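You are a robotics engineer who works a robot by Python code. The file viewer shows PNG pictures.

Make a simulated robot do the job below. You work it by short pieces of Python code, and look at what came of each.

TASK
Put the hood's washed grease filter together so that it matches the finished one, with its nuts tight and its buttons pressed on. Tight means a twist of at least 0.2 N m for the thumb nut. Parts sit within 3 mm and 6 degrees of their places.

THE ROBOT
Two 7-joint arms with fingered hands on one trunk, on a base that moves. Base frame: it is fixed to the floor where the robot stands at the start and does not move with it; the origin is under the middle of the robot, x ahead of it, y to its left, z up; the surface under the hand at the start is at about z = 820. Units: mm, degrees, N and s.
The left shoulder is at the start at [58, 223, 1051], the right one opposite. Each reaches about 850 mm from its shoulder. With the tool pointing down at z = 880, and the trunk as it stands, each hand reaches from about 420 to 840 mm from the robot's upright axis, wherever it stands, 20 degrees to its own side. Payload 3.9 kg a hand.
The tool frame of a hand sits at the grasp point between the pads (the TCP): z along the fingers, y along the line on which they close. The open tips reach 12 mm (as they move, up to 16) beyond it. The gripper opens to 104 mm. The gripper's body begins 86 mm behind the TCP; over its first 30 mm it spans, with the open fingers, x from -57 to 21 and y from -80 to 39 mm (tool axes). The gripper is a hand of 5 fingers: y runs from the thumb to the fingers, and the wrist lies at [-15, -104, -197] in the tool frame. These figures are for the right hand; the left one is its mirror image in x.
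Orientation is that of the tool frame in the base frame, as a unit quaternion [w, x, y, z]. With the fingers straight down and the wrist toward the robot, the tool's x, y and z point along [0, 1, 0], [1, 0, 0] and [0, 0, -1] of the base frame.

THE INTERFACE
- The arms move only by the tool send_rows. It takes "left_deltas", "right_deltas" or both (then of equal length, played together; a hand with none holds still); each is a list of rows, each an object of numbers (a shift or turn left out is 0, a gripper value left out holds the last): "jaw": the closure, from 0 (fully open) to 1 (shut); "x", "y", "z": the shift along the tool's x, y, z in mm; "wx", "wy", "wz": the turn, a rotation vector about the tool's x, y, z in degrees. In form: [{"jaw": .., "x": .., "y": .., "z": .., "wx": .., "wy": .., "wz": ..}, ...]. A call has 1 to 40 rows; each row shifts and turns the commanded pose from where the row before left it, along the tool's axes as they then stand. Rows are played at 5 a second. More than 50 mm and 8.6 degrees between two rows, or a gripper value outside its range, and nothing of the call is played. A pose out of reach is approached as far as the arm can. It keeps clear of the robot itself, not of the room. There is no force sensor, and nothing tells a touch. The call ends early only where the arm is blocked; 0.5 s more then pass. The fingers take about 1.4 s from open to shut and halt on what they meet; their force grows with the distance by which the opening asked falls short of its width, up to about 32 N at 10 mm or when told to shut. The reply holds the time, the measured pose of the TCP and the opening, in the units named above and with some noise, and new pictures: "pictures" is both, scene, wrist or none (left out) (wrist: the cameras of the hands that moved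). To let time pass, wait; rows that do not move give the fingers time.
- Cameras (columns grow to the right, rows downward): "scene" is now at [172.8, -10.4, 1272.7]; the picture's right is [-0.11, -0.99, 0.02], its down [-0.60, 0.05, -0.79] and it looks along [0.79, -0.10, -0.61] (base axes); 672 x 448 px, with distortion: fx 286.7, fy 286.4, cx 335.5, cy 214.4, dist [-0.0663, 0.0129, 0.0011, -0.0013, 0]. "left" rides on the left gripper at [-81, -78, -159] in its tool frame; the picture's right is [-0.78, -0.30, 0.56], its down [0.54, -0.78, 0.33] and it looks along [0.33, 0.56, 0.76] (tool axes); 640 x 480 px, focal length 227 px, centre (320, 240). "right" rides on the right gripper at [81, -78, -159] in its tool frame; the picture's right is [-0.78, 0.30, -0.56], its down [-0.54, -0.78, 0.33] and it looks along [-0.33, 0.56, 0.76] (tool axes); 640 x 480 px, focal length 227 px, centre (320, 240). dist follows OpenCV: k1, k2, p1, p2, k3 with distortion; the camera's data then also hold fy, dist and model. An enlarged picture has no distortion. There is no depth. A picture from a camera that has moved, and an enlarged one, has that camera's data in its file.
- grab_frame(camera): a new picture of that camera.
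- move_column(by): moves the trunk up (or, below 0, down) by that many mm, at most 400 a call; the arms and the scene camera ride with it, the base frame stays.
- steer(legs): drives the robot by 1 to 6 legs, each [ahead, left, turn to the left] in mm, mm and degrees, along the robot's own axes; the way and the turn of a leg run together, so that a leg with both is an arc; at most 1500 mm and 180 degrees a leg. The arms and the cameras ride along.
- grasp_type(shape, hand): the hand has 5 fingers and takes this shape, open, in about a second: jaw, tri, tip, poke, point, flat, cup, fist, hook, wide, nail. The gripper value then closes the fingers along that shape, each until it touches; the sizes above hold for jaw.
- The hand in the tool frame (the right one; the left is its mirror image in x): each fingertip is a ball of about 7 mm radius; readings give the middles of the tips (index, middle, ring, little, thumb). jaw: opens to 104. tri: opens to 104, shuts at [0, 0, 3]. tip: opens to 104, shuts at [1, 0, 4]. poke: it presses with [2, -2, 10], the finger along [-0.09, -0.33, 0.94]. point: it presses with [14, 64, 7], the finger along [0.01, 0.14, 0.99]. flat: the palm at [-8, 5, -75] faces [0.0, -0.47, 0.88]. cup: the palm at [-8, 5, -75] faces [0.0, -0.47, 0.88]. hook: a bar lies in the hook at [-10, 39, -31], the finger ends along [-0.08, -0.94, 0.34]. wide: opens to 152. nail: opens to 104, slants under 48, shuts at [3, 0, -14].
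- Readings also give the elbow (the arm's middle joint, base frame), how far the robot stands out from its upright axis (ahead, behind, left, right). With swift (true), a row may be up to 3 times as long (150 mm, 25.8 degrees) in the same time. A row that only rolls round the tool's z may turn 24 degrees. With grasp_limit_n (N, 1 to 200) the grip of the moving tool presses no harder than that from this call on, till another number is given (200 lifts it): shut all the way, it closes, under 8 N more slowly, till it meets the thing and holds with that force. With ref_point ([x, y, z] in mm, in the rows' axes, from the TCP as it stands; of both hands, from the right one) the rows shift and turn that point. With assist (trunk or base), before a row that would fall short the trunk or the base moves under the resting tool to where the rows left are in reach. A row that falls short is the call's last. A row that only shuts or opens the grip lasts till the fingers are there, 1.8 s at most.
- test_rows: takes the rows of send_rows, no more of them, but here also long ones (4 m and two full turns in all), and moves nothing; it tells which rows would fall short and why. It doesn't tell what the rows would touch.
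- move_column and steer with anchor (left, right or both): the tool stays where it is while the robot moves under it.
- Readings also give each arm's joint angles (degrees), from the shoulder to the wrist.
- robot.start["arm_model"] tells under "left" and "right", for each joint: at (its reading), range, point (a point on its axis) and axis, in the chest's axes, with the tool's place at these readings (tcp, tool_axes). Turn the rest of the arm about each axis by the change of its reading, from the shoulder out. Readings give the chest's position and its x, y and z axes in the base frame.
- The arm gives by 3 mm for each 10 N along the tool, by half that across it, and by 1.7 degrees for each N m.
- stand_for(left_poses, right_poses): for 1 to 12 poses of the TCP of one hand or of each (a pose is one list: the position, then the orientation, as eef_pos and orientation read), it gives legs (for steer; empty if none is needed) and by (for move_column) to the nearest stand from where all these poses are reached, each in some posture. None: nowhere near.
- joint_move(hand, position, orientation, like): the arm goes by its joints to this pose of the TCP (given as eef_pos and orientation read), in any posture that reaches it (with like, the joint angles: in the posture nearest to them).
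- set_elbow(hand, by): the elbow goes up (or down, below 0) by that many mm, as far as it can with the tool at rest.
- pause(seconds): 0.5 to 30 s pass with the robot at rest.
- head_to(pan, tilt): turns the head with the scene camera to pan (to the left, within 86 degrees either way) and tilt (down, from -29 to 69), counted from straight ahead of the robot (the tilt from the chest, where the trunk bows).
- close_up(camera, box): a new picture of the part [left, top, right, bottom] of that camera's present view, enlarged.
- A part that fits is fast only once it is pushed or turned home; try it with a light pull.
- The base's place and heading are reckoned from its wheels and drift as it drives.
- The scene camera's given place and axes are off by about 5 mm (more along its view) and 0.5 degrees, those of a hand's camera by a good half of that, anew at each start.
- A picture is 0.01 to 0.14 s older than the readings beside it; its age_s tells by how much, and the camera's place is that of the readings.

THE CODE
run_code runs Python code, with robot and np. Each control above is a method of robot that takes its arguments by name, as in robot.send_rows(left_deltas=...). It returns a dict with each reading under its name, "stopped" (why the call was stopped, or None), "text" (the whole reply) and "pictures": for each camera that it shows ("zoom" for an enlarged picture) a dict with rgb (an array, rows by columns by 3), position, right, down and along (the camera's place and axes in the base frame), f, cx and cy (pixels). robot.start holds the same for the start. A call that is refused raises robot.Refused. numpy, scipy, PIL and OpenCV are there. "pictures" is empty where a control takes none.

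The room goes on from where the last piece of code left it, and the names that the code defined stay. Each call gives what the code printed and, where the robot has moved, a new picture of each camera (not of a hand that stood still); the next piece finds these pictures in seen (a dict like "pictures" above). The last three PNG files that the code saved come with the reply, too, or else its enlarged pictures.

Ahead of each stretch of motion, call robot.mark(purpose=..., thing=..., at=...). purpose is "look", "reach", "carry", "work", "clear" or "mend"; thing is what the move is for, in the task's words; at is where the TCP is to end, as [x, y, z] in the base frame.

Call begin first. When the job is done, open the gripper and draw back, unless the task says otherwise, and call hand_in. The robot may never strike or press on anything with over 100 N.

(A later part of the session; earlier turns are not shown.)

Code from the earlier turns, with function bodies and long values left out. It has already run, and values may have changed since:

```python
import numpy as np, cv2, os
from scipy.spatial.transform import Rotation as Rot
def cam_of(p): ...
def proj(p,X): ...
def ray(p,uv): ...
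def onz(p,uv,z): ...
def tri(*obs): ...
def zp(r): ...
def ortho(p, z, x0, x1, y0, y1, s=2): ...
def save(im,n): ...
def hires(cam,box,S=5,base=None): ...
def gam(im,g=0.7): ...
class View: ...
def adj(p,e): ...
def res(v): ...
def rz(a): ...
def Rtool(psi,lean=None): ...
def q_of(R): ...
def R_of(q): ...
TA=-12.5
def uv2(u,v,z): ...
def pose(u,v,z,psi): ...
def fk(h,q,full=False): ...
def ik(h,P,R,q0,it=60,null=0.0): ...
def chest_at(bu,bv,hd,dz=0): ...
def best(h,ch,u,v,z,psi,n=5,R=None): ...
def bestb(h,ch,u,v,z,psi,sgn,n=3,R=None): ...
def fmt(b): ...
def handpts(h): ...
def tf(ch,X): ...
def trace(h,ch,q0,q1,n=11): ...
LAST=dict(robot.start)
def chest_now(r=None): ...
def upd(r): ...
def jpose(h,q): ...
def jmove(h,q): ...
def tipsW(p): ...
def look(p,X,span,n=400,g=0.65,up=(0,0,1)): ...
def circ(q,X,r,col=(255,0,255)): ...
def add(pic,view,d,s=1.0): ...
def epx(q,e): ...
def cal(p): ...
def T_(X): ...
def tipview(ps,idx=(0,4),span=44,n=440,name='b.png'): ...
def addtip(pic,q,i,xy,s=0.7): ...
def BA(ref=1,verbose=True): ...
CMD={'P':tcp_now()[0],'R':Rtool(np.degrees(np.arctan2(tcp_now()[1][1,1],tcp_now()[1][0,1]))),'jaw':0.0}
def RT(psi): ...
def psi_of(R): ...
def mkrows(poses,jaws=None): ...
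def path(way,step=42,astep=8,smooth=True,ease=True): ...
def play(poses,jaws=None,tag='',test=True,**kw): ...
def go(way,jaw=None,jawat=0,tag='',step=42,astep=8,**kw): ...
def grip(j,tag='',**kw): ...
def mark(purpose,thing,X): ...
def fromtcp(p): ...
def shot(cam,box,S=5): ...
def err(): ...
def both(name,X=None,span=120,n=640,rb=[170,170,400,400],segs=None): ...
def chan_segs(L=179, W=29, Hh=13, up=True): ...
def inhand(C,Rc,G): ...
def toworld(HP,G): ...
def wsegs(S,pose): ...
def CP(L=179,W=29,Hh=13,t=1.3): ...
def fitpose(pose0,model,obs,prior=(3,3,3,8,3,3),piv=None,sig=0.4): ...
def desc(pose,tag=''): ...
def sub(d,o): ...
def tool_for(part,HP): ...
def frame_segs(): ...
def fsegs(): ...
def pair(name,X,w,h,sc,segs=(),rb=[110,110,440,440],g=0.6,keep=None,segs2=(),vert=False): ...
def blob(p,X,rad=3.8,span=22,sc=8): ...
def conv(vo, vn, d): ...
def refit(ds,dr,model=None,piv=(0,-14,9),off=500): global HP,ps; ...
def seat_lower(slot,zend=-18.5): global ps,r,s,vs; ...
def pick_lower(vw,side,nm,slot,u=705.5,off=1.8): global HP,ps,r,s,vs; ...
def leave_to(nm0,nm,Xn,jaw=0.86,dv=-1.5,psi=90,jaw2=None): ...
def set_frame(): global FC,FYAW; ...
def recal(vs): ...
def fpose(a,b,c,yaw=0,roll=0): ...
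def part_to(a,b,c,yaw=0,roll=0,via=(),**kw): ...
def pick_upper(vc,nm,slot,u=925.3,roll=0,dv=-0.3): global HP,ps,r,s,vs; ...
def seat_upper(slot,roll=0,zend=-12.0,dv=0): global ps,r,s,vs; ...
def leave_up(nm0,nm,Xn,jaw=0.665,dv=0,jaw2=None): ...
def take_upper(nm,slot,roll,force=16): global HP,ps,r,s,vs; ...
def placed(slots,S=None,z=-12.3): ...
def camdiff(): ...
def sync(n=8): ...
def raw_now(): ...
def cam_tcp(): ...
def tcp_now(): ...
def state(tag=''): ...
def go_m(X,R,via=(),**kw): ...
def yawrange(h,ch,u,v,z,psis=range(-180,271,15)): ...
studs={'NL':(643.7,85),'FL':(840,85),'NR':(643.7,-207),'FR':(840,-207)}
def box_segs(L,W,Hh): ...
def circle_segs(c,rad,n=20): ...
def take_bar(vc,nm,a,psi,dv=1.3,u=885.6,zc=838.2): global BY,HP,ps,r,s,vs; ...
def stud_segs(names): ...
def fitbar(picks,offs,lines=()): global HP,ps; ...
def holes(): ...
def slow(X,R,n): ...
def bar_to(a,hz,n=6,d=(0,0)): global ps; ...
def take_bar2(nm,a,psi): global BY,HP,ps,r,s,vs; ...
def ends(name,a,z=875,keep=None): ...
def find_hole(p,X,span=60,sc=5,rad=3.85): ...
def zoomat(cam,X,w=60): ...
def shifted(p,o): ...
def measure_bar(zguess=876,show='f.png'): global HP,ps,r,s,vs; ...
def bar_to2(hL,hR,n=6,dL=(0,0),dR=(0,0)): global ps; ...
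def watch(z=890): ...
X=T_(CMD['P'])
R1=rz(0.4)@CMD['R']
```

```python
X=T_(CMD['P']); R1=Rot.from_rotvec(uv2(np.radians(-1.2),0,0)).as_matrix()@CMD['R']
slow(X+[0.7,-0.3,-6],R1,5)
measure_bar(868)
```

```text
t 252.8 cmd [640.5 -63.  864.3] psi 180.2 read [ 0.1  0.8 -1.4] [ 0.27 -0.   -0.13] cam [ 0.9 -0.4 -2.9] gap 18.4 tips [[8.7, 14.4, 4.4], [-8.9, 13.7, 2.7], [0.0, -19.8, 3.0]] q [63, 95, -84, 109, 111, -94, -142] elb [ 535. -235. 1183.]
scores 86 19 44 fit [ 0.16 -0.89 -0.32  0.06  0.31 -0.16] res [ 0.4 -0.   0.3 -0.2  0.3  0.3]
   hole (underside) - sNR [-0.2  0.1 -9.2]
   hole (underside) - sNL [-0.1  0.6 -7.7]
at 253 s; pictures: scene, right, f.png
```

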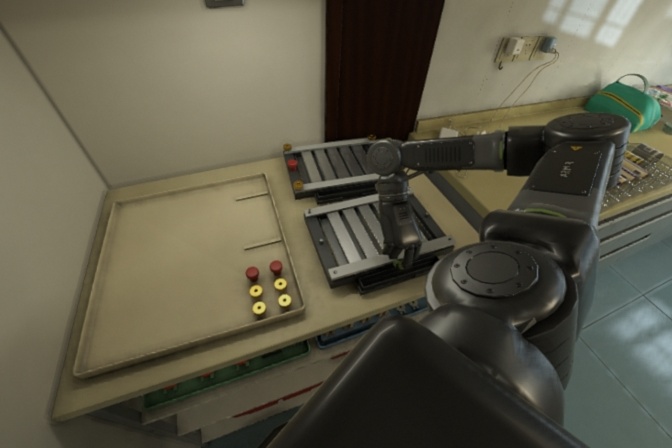

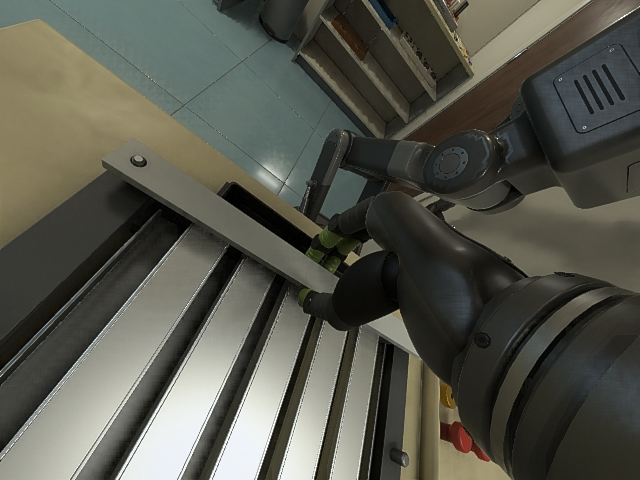

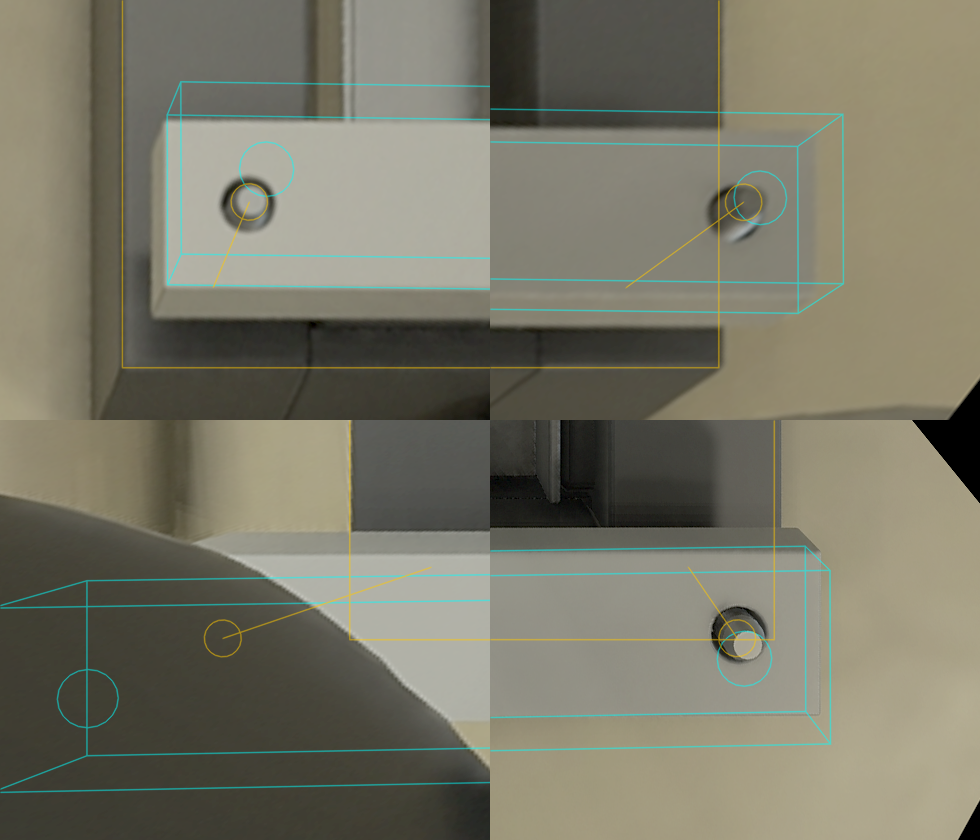

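```python
X=T_(CMD['P']); slow(X+[0,0,-6.5],CMD['R'],3)
X=T_(CMD['P']); mark('clear','second clamp bar',(X[0],X[1],905))
grip(0.66,tag='open')
go([((X[0],X[1],X[2]+22),None),((X[0]+20,X[1]+20,915),150)],step=30)
c=chest_now(); Rb=rz(LAST['robot x, y, heading'][2]); b=np.r_[LAST['robot x, y, heading'][:2],0]
CH0=(Rb.T@(c[0]-b),Rb.T@c[1]); print(CH0[0].round(1),T_(b).round(1))
for st in [(255,245,28,0),(230,150,10,0),(230,100,0,0),(200,120,5,0),(250,100,-5,0),(250,60,0,0),(220,100,10,0),(230,100,0,-60)]:
    c=chest_at(*st); print(st,{k:yawrange('right',c,*p,866) for k,p in studs.items()},'nutC',yawrange('right',c,627,252,840),'btn',yawrange('right',c,706,252,850))
```

```text
t 253.6 cmd [640.5 -63.  857.8] psi 180.2 read [ 0.7 -0.3  1.3] [ 0.11 -0.02 -0.2 ] cam [ 1.9 -1.3  0.7] gap 18.8 tips [[9.4, 14.9, 4.0], [-8.7, 14.1, 3.9], [-0.3, -18.4, 3.0]] q [62, 94, -85, 109, 111, -93, -142] elb [ 536. -232. 1178.]
open t 255.2 cmd [640.5 -63.  857.8] psi 180.2 read [-0.6  0.7  0.9] [ 0.14 -0.34 -0.05] cam [ 0.8 -1.4 -0.3] gap 37.0 tips [[8.8, 25.6, 4.6], [-8.8, 23.8, 4.2], [0.3, -27.0, 3.5]] q [62, 94, -85, 109, 110, -93, -142] elb [ 533. -233. 1184.]
 t 256.9 cmd [660.5 -43.  915. ] psi 150.0 read [ 2.3  0.6 -3.1] [ 0.    0.   -0.11] cam [ 1.  -1.5 -2.1] gap 34.5 tips [[8.8, 25.6, 4.6], [-8.8, 23.8, 4.2], [-0.1, -25.4, 4.8]] q [65, 98, -78, 107, 123, -91, -117] elb [ 517. -238. 1192.]
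[ -19.4   -3.8 1176.5] [254.8 244.9   0. ]
(255, 245, 28, 0) {'NL': [60, 270], 'FL': [-110, 210], 'NR': [10, 180], 'FR': [-170, 110]} nutC [0, 280] btn [-60, 260]
(230, 150, 10, 0) {'NL': [-70, 250], 'FL': [-100, 120], 'NR': [-80, 210], 'FR': [-130, 90]} nutC [-70, 240] btn [-100, 170]
(230, 100, 0, 0) {'NL': [-80, 240], 'FL': [-60, 90], 'NR': [-110, 210], 'FR': [-110, 80]} nutC [-30, 160] btn [-30, 120]
(200, 120, 5, 0) {'NL': [-80, 230], 'FL': [-70, 90], 'NR': [-110, 200], 'FR': [-100, 70]} nutC [-60, 170] btn [-50, 130]
(250, 100, -5, 0) {'NL': [-80, 240], 'FL': [-60, 90], 'NR': [-100, 210], 'FR': [-110, 80]} nutC [-20, 150] btn [-20, 120]
(250, 60, 0, 0) {'NL': [-70, 240], 'FL': [-60, 90], 'NR': [-90, 220], 'FR': [-120, 100]} nutC [-10, 140] btn [-10, 120]
(220, 100, 10, 0) {'NL': [-70, 250], 'FL': [-80, 110], 'NR': [-70, 220], 'FR': [-130, 90]} nutC [-70, 190] btn [-60, 140]
(230, 100, 0, -60) {'NL': [-80, 240], 'FL': [-70, 90], 'NR': [-110, 210], 'FR': [-110, 80]} nutC [-30, 160] btn [-30, 130]
at 257 s; pictures: scene, right
```

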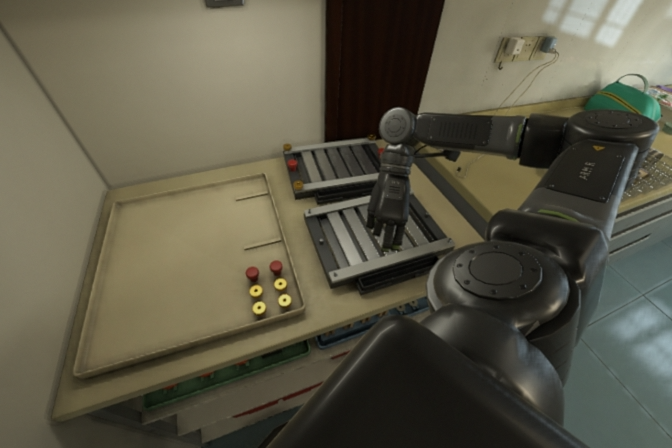

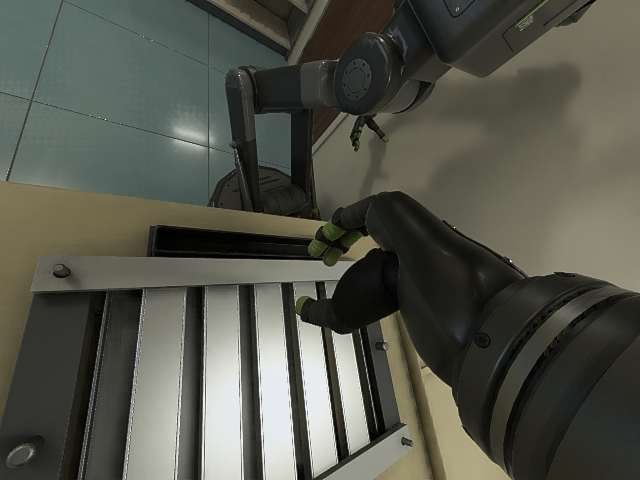

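```python
import inspect
state()
s=robot.grab_frame(camera='scene'); r=robot.grab_frame(camera='right')
from PIL import Image
Image.fromarray(s['pictures']['scene']['rgb']).resize((1344,896)).save('s.png')
Image.fromarray(r['pictures']['right']['rgb']).resize((1280,960)).save('r.png')
```

```text
 t 256.9 cmd [660.5 -43.  915. ] psi 150.0 read [ 2.3  0.6 -3.1] [ 0.    0.   -0.11] cam [ 1.  -1.5 -2.1] gap 34.5 tips [[8.8, 25.6, 4.6], [-8.8, 23.8, 4.2], [-0.1, -25.4, 4.8]] q [65, 98, -78, 107, 123, -91, -117] elb [ 517. -238. 1192.]
at 257 s; pictures: s.png, r.png
```

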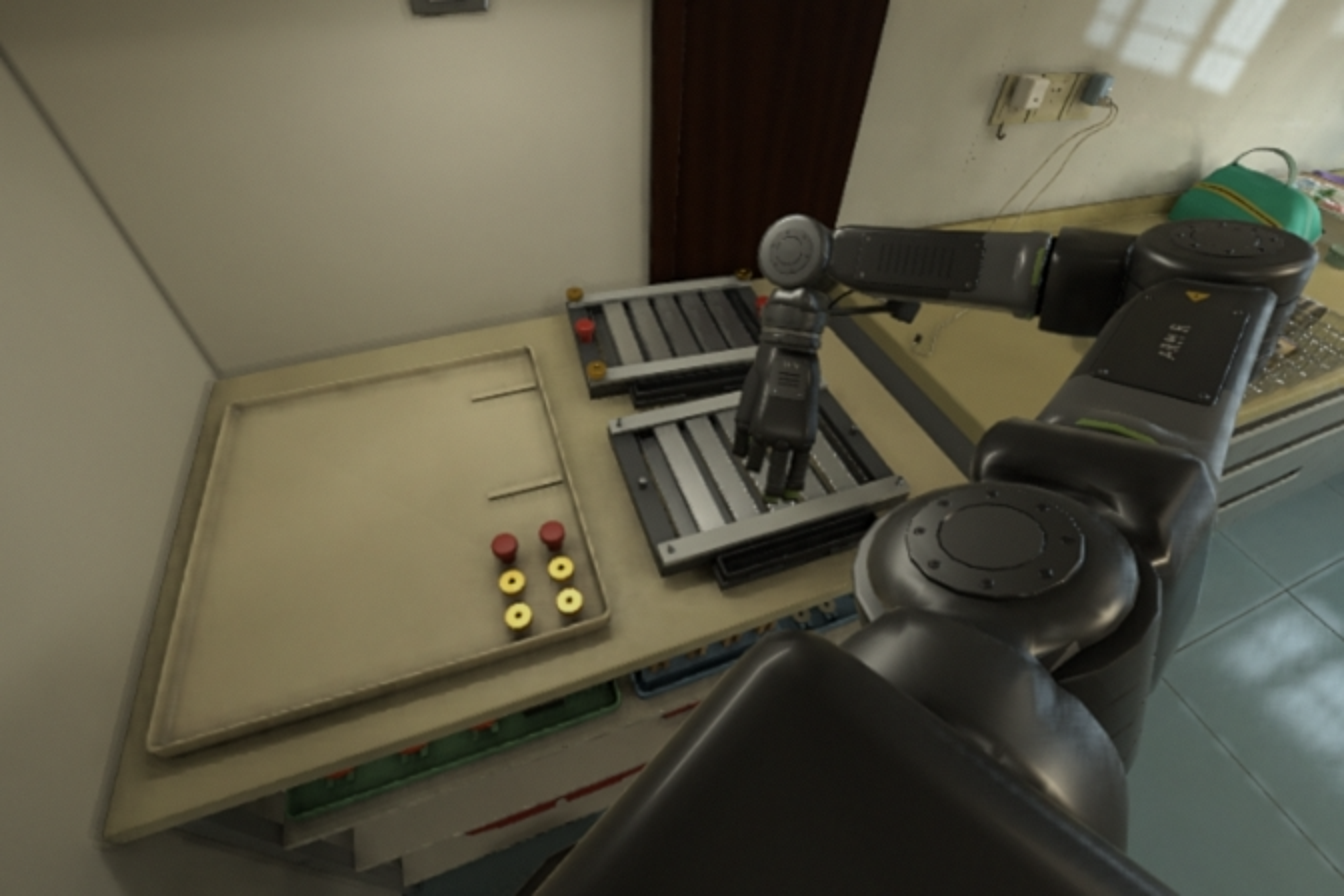

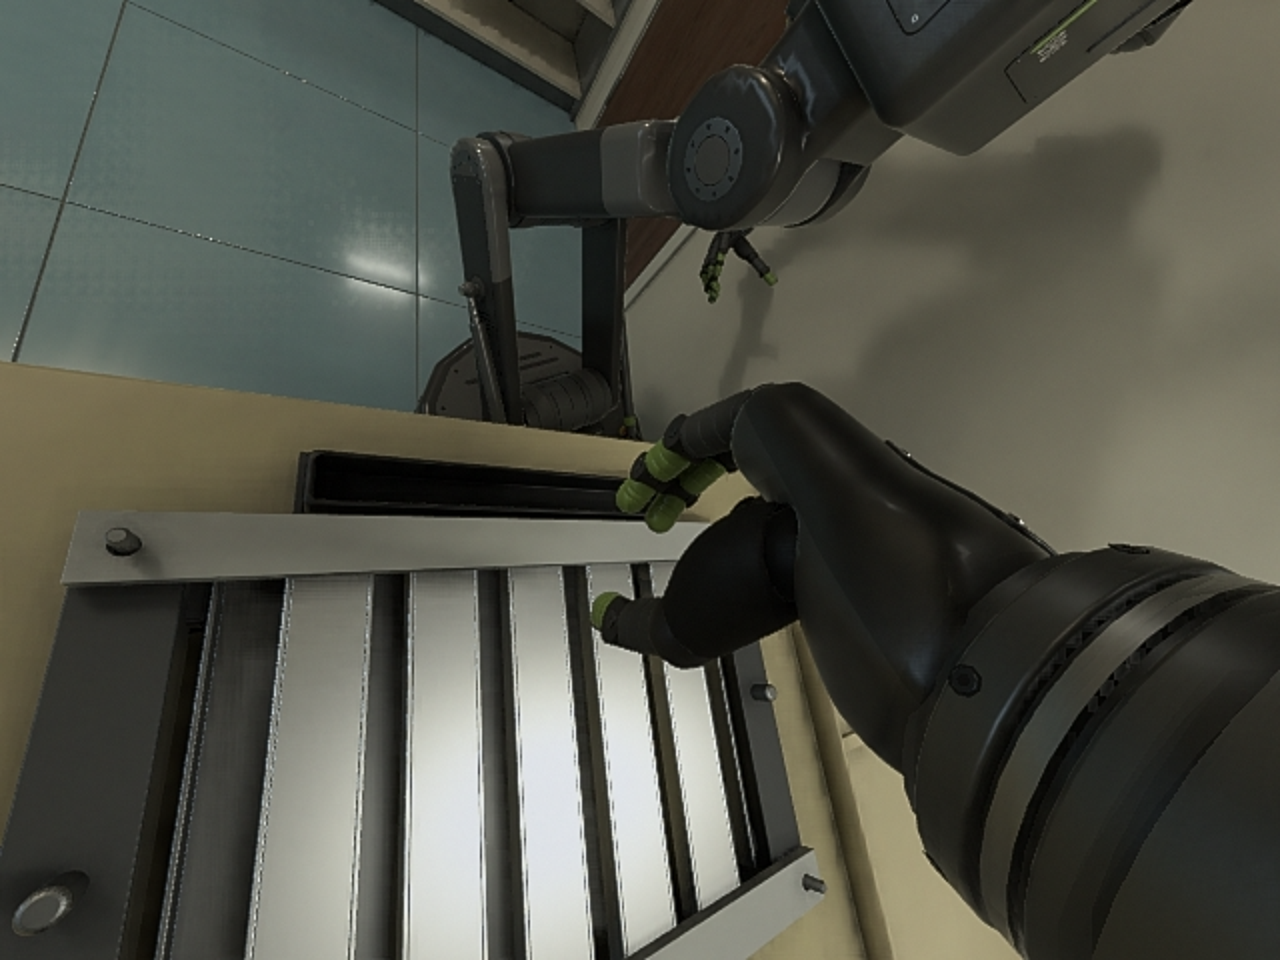

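```python
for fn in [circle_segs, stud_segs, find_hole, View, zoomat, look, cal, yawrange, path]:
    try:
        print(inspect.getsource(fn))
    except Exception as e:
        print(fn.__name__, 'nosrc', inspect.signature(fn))
NUT=dict(nA=(667.3,251.8),nB=(667.3,200),nC=(627.5,251.9),nD=(627.5,199.8)); BTN=dict(b1=(706.3,251.9),b2=(706.3,200.1))
ST=dict(NL=(643.8,84.9),FL=(840.1,85.0),NR=(643.7,-206.7),FR=(840.0,-207.3))
s=shot('scene',[225,250,337,325],6)
save(gam(s['rgb'],0.8),'a.png'); print(s['rgb'].shape)
s2=shot('scene',[260,130,372,205],6)
save(gam(s2['rgb'],0.6),'b.png')
```

```text
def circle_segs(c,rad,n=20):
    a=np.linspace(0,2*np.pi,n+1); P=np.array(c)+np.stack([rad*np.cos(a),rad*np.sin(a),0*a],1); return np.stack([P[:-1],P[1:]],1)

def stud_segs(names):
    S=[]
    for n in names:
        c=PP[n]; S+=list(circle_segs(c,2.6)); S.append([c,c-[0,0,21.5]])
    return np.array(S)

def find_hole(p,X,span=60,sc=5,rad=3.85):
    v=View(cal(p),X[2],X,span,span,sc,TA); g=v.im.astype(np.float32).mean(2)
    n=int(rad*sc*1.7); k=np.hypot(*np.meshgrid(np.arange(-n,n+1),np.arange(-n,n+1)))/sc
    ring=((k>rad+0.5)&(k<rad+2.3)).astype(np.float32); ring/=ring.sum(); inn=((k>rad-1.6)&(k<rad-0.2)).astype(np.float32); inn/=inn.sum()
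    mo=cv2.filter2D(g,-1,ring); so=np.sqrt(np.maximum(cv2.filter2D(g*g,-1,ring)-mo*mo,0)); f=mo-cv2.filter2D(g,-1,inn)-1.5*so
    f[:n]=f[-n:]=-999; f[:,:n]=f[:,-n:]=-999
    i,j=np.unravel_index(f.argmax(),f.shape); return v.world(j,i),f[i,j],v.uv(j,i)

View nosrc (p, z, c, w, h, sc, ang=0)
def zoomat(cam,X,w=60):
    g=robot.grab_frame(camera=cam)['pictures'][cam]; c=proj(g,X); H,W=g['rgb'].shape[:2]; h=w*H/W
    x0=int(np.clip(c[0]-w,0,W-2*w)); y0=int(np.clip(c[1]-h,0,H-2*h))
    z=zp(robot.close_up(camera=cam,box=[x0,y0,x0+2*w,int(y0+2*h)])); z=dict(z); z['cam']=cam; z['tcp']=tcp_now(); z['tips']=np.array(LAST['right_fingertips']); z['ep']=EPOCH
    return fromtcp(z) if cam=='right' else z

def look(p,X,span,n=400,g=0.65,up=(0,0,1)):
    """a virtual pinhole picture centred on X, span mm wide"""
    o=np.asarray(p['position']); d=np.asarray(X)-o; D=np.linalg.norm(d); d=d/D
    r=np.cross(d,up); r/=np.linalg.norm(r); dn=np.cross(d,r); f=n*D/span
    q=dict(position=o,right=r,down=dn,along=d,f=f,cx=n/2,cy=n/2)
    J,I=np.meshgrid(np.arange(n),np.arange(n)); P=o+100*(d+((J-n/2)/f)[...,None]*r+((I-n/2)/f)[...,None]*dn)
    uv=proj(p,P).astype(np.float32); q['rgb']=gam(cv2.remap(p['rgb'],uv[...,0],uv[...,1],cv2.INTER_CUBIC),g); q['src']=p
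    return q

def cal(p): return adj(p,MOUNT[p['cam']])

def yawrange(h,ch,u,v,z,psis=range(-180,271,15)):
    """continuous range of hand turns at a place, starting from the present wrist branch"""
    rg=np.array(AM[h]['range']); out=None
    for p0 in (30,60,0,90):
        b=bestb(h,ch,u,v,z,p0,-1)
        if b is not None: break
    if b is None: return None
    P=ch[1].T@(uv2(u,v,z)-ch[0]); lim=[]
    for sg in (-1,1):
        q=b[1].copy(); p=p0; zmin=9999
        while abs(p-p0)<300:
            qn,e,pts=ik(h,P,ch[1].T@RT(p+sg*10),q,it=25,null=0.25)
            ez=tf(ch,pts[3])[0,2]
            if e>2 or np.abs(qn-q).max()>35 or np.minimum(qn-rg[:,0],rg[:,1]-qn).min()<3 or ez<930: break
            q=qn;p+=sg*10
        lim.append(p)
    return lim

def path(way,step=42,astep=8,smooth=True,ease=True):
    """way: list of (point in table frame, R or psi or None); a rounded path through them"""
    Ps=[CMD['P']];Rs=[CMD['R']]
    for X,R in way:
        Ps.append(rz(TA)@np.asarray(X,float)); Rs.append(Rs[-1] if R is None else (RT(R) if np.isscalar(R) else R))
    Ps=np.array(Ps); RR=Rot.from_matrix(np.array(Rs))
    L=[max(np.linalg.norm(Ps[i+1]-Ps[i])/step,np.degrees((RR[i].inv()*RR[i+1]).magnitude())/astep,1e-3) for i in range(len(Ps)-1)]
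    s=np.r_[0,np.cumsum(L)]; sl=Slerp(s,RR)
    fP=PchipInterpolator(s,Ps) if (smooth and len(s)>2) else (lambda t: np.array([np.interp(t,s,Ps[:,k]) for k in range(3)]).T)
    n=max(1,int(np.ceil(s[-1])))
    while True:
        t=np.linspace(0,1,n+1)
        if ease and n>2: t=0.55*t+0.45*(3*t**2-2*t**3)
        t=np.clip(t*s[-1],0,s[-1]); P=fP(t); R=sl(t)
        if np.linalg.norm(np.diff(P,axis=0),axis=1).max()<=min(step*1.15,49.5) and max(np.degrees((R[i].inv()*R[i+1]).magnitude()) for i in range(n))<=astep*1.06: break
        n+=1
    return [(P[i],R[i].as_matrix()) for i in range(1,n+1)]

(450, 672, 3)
at 257 s; pictures: a.png, b.png
```

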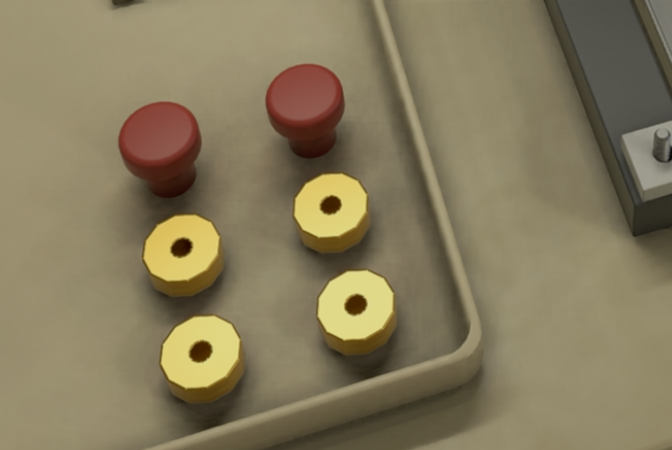

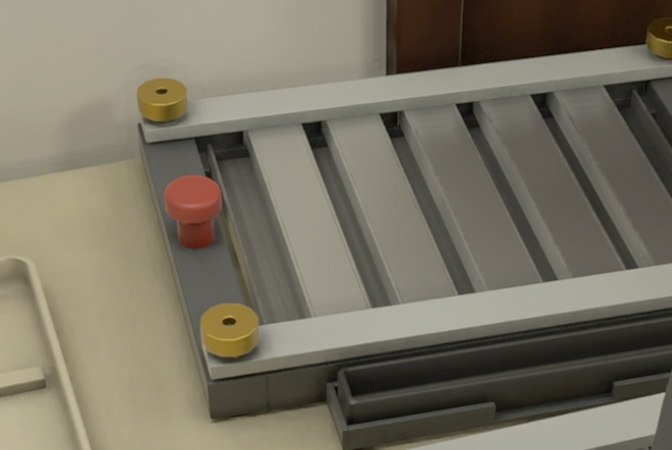

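```python
CMD['P'],CMD['R']=sync()
mark('reach','thumb nut',(667.3,251.8,840))
y=np.array([np.cos(np.radians(70)),np.sin(np.radians(70)),0])
X=np.array([667.3,251.8,0])-1.0*y
go([((664,110,925),110),((X[0],X[1]-12,900),73),((X[0],X[1],868),70)],jaw=0.66)
def nut_segs(u,v,zt=841,r=13.5,h=10.5):
    return np.concatenate([circle_segs(uv2(u,v,zt),r,24),circle_segs(uv2(u,v,zt),3,12)])
s,r,vs=pair('a.png',(667.3,240,841),110,110,6,np.concatenate([nut_segs(*NUT[k]) for k in NUT]))
save(gam(r['rgb'],0.7),'b.png')
```

```text
sync: true cmd - mine [ 0.51  0.18 -0.79] [ 0.01 -0.05  0.03] rms 0.39
 t 260.6 cmd [667.  250.9 868. ] psi 70.0 read [ 0.3 -1.3  0.8] [ 0.11 -0.01  0.23] cam [ 0.2 -1.   1.5] gap 34.5 tips [[8.8, 25.6, 4.6], [-8.8, 23.8, 4.2], [-0.1, -25.4, 4.8]] q [63, 69, -82, 130, 54, -48, 27] elb [ 630. -149. 1115.]
at 261 s; pictures: scene, right, a.png, b.png
```

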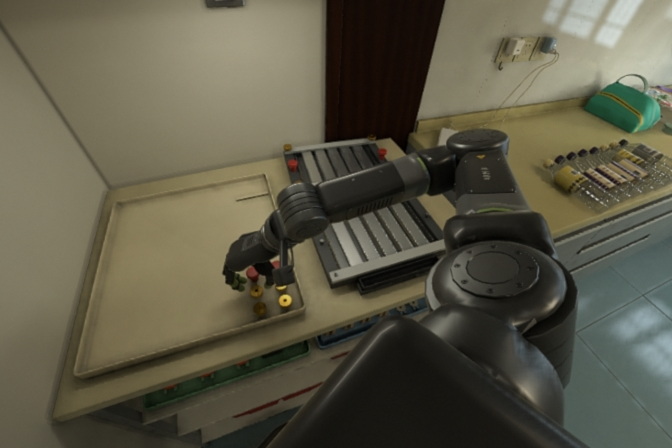

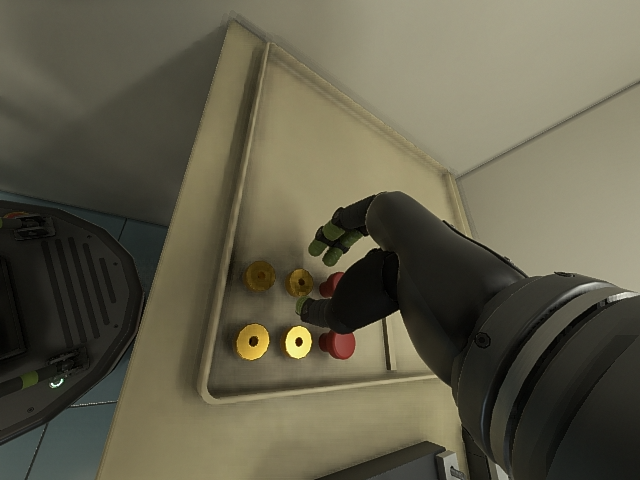

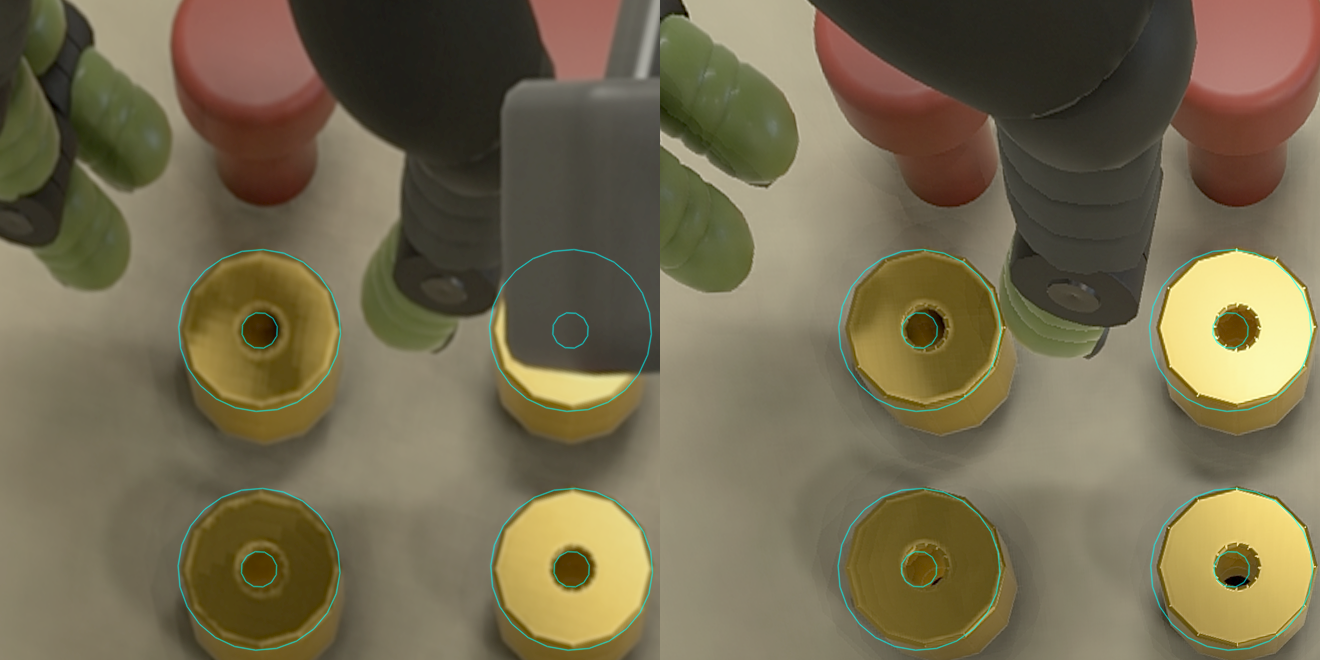

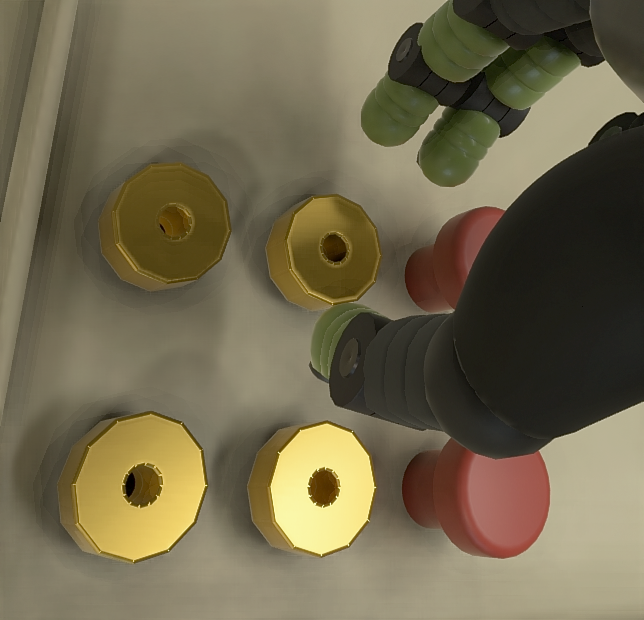

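```python
slow((667.1,250.9,840.5),RT(70),4)
P,R=raw_now(); print(T_(P))
if T_(P)[2]<843.5:
    grip(0.85,grasp_limit_n=12)
s,r,vs=pair('a.png',(667.3,251.8,841),80,80,8,np.concatenate([nut_segs(*NUT[k]) for k in NUT]))
save(gam(r['rgb'],0.7),'b.png')
```

```text
t 261.8 cmd [667.1 250.9 840.5] psi 70.0 read [ 1.1  0.2 -0.6] [ 0.11 -0.01  0.23] cam [ 1.1 -1.1 -0.3] gap 34.5 tips [[8.8, 25.6, 4.6], [-8.8, 23.8, 4.2], [-0.1, -25.4, 4.8]] q [59, 68, -83, 128, 49, -45, 28] elb [ 628. -147. 1102.]
[668.19620703 251.07562389 839.9       ]
 t 263.1 cmd [667.1 250.9 840.5] psi 70.0 read [ 1.1 -0.  -0.6] [ 0.11 -0.01  0.2 ] cam [ 1.1 -1.3 -0.3] gap 20.8 tips [[9.4, 16.7, 3.9], [-9.0, 17.0, 4.8], [0.7, -16.8, 3.3]] q [59, 68, -83, 128, 49, -45, 28] elb [ 629. -146. 1103.]
at 263 s; pictures: scene, right, a.png, b.png
```

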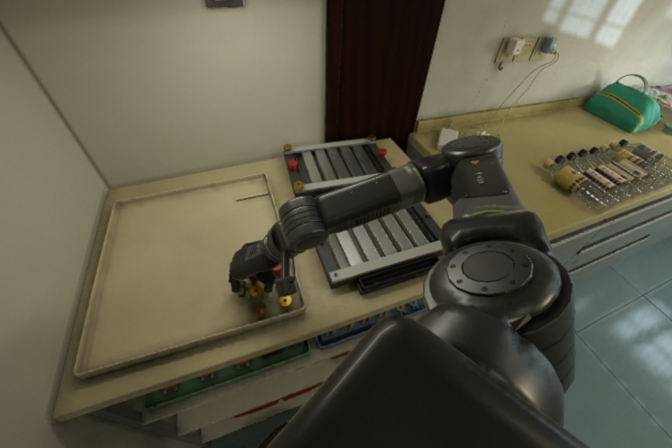

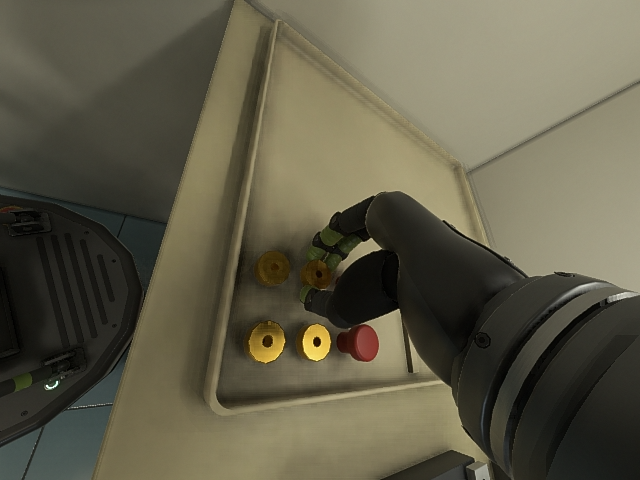

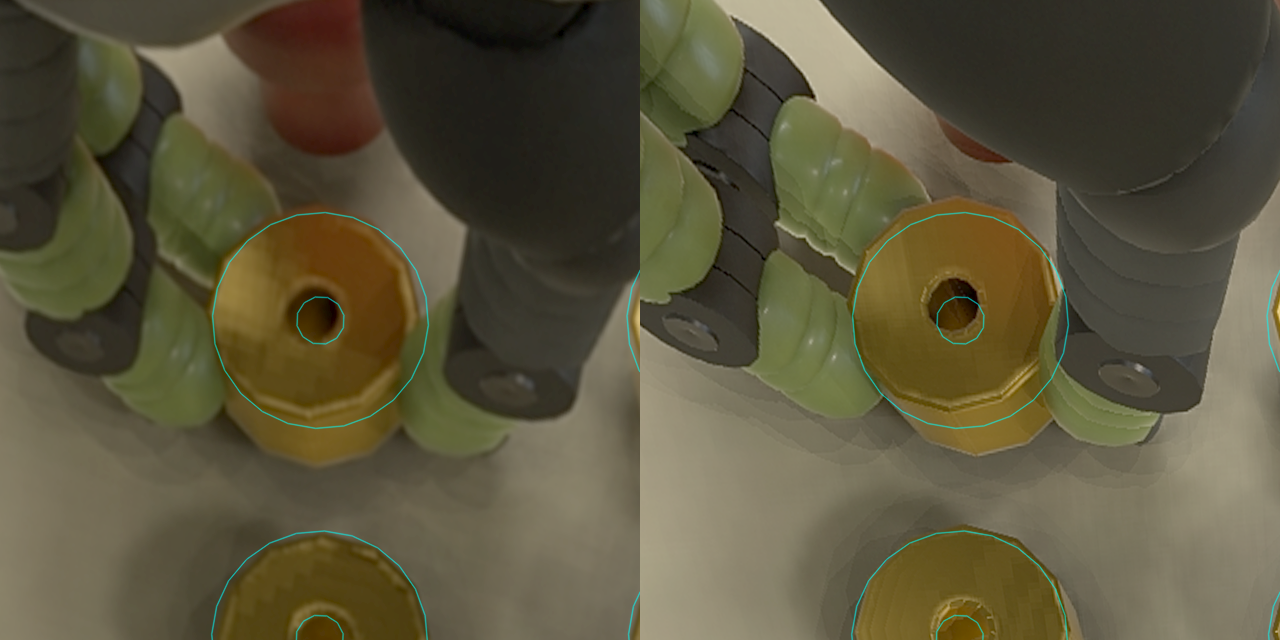

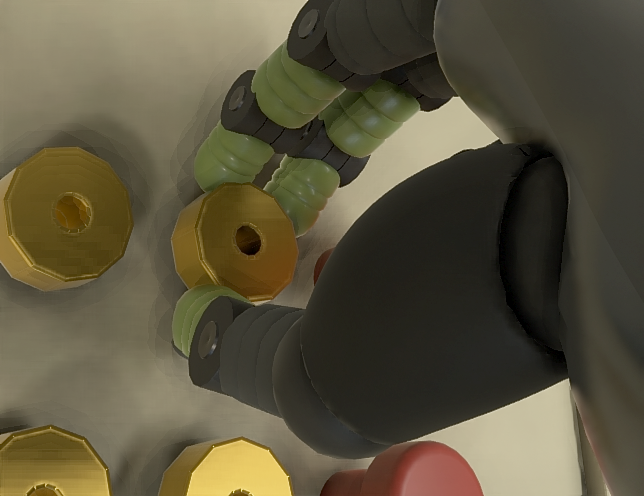

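```python
def tipc():
    t=np.array(LAST['right_fingertips'])[[0,1,4]]; A=2*(t[1:,:2]-t[0,:2]); b=(t[1:,:2]**2).sum(1)-(t[0,:2]**2).sum(); c=np.linalg.solve(A,b)
    return c,np.linalg.norm(t[0,:2]-c),t[:,2].mean()
print(tipc())
def at(c,psi,z,off):
    """TCP (table frame) that puts tool point off (x,y) over c"""
    d=T_(RT(psi)@np.array([off[0],off[1],0.])); return (c[0]-d[0],c[1]-d[1],z)
OFF=np.array([0.2,1.3])
mark('carry','thumb nut',at(ST['FL'],70,881,OFF))
X=at(ST['FL'],70,887,OFF)
go([((667.1,250.9,862),70),((690,232,895),70),((X[0]-20,X[1]+18,903),70),(X,70)],step=36)
print(tipc())
s,r,vs=pair('a.png',(*ST['FL'],866.1),80,80,8,circle_segs(uv2(*ST['FL'],866.1),2.6))
save(np.hstack([look(cal(p),uv2(*ST['FL'],872),70,640)['rgb'] for p in (s,r)]),'b.png')
```

```text
(array([-0.05393209,  1.27549878]), np.float64(18.091215264485548), np.float64(4.0))
 t 265.4 cmd [839.8  83.7 887. ] psi 70.0 read [ 1.6  0.9 -2.9] [-0.12 -0.11 -0.13] cam [ 1.9  0.8 -3.9] gap 20.5 tips [[9.4, 16.7, 3.9], [-9.0, 17.0, 4.8], [0.7, -16.8, 3.3]] q [63, 82, -74, 96, 108, -46, -39] elb [ 588. -200. 1152.]
(array([-0.05393209,  1.27549878]), np.float64(18.091215264485548), np.float64(4.0))
at 265 s; pictures: scene, right, a.png, b.png
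```

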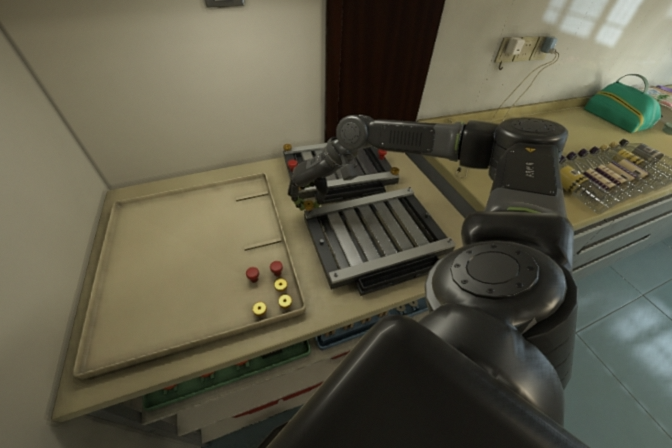

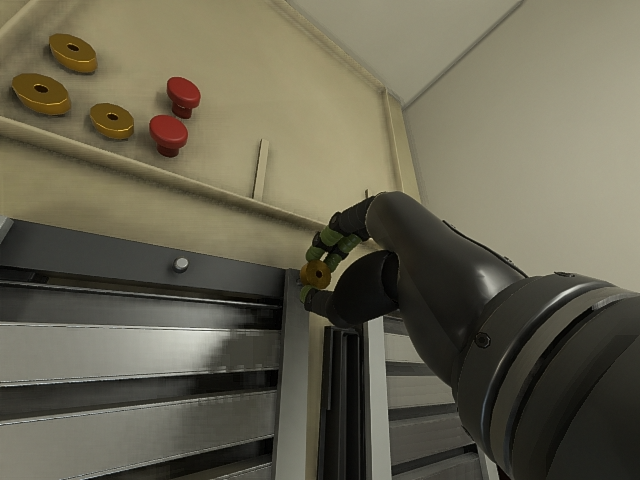

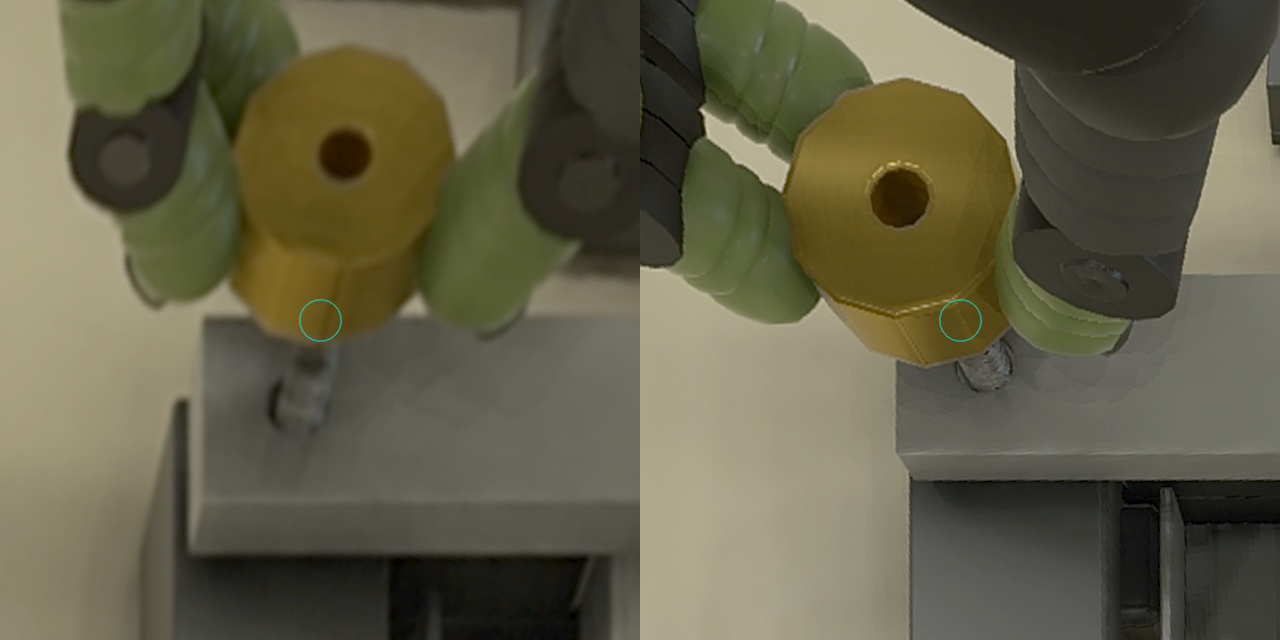

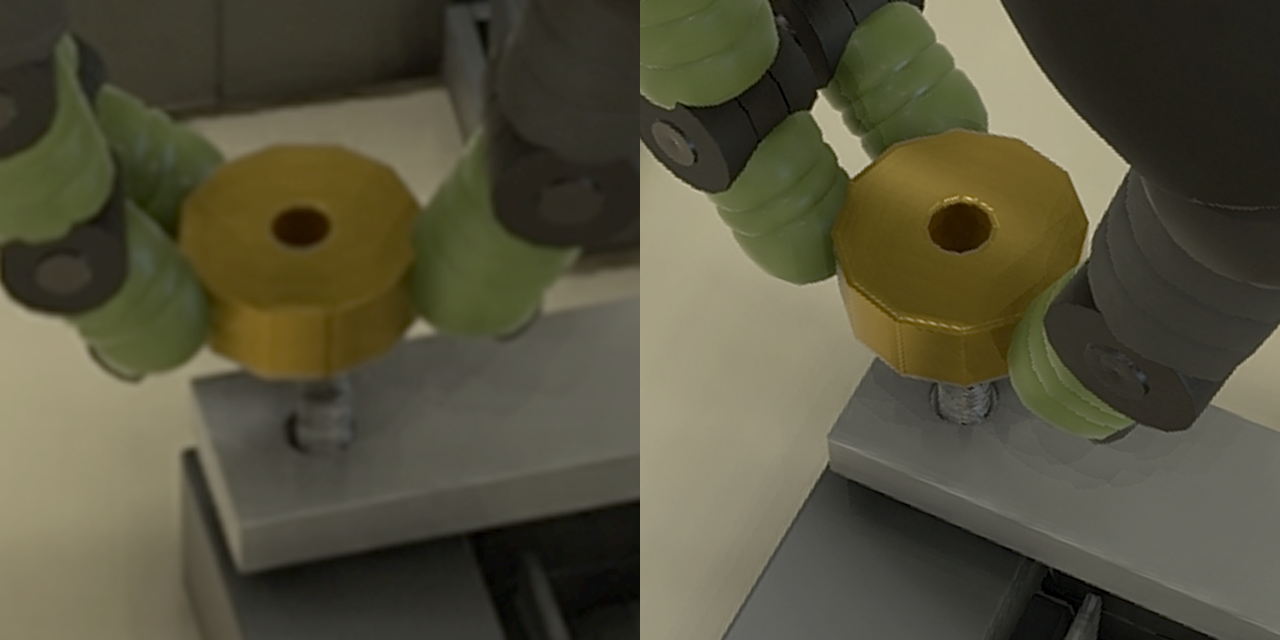

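```python
CMD['P'],CMD['R']=sync()
def hole_px(p,X,span=24,sc=10,rad=3.1):
    """centre of the dark hole of a nut whose top is near X; returns point on that plane"""
    v=View(cal(p),X[2],X,span,span,sc,TA); g=v.im.astype(np.float32)[...,:2].mean(2)
    n=int((rad+3)*sc); k=np.hypot(*np.meshgrid(np.arange(-n,n+1),np.arange(-n,n+1)))/sc
    ring=((k>rad+0.1)&(k<rad+1.6)).astype(np.float32); ring/=ring.sum(); inn=((k>rad-1.2)&(k<rad-0.1)).astype(np.float32); inn/=inn.sum()
    f=cv2.filter2D(g,-1,ring)-cv2.filter2D(g,-1,inn)
    m=int(rad*sc*1.3); f[:m]=f[-m:]=-999; f[:,:m]=f[:,-m:]=-999
    i,j=np.unravel_index(f.argmax(),f.shape); return v.world(j,i),f[i,j]
def tri2(ps,Xs):
    A=np.zeros((3,3));b=np.zeros(3)
    for p,X in zip(ps,Xs):
        o=np.asarray(cal(p)['position']); d=(X-o)/np.linalg.norm(X-o); M=np.eye(3)-np.outer(d,d); A+=M;b+=M@o
    X=np.linalg.solve(A,b); return X
Xn=uv2(842.5,86.3,884.5)
hs=[hole_px(p,Xn) for p in (s,r)]; print([(T_(h[0]).round(2),round(float(h[1]),1)) for h in hs])
Xh=tri2((s,r),[h[0] for h in hs]); print('hole',T_(Xh).round(2),'in tool',(r['tcp'][1].T@(Xh-r['tcp'][0])).round(2),T_(r['tcp'][0]))
for p in (s,r): print(T_(np.asarray(cal(p)['position'])).round(1))
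def axis_view(ps,c,zc=868,span=50,n=600,extra=None,name='b.png'):
    ims=[]
    for p in ps:
        q=look(cal(p),uv2(c[0],c[1],zc),span,n); im=q['rgb'].copy(); im0=im.copy()
        o=np.asarray(q['position']); rt=q['right']
        S=[[uv2(*c,866.1)+k*2.6*rt,uv2(*c,852.7)+k*2.6*rt] for k in (-1,1)]+list(circle_segs(uv2(*c,866.1),2.6))
        for segs,col in ((S,(0,255,255)),(extra if extra is not None else [],(255,0,255))):
            for A,B in segs:
                a,b=proj(q,np.array([A,B])); cv2.line(im,tuple((a*16).astype(int)),tuple((b*16).astype(int)),col,1,cv2.LINE_AA,4)
        ims.append(cv2.addWeighted(im,0.6,im0,0.4,0))
    save(np.hstack(ims),name)
def nutwire(X,r=13.2):
    X=np.asarray(X); return np.concatenate([circle_segs(X,3.1),circle_segs(X-[0,0,0.5],r,36),circle_segs(X-[0,0,10],r,36)])
axis_view((s,r),ST['FL'],extra=nutwire(Xh))
```

```text
sync: true cmd - mine [-0.15  0.15 -0.4 ] [-0.    0.    0.01] rms 0.42
[(array([842.3,  86.6, 884.5]), 33.4), (array([843.2,  86.5, 884.5]), 45.2)]
hole [843.28  86.52 883.9 ] in tool [-1.04  2.54  0.06] [841.43242237  84.48981457 883.95324607]
[ 339.3  213.8 1384.9]
[ 737.1   34.4 1043.5]
at 265 s; pictures: scene, b.png
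```

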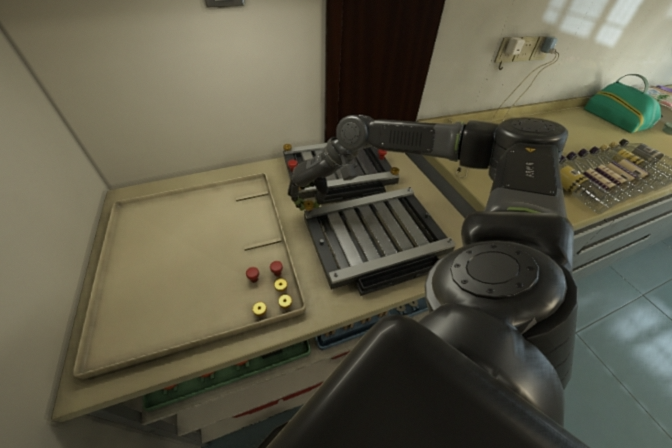

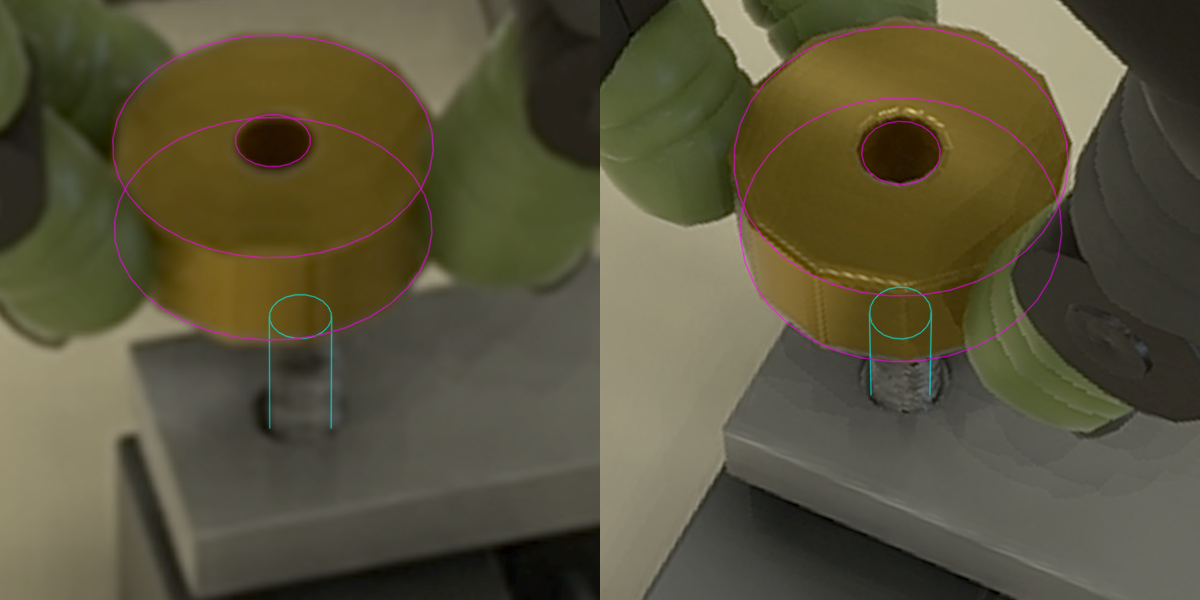

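```python
X=T_(CMD['P'])+[-3.3,-1.9,-2.0]
slow(X,RT(70),2)
def nutlook(c,zn,zc=866,guess=None,name='b.png',show=True):
    Xw=uv2(c[0],c[1],zn)
    s=zoomat('scene',Xw,56); r=shot('right',[236,210,397,331],4)
    g=Xw if guess is None else guess
    hs=[hole_px(p,g) for p in (s,r)]
    Xh=tri2((s,r),[h[0] for h in hs]); print('holes',[(T_(h[0]).round(2).tolist(),round(float(h[1]),1)) for h in hs],'->',T_(Xh).round(2),'in tool',(r['tcp'][1].T@(Xh-r['tcp'][0])).round(2))
    if show: axis_view((s,r),c,zc,extra=nutwire(Xh),name=name)
    return s,r,Xh
s,r,Xh=nutlook(ST['FL'],882)
```

```text
t 266.8 cmd [836.4  82.  884.6] psi 70.0 read [ 1.   0.5 -0.6] [-0.24 -0.21 -0.13] cam [ 1.   1.6 -2.4] gap 20.3 tips [[8.9, 16.6, 3.4], [-9.2, 16.8, 3.3], [-0.4, -16.3, 2.7]] q [63, 83, -74, 96, 108, -46, -39] elb [ 585. -202. 1151.]
holes [([840.1, 83.2, 882.0], 36.2), ([840.6, 84.9, 882.0], 44.1)] -> [838.57  83.89 884.2 ] in tool [-0.87  1.34 -0.94]
at 267 s; pictures: scene, right, b.png
```

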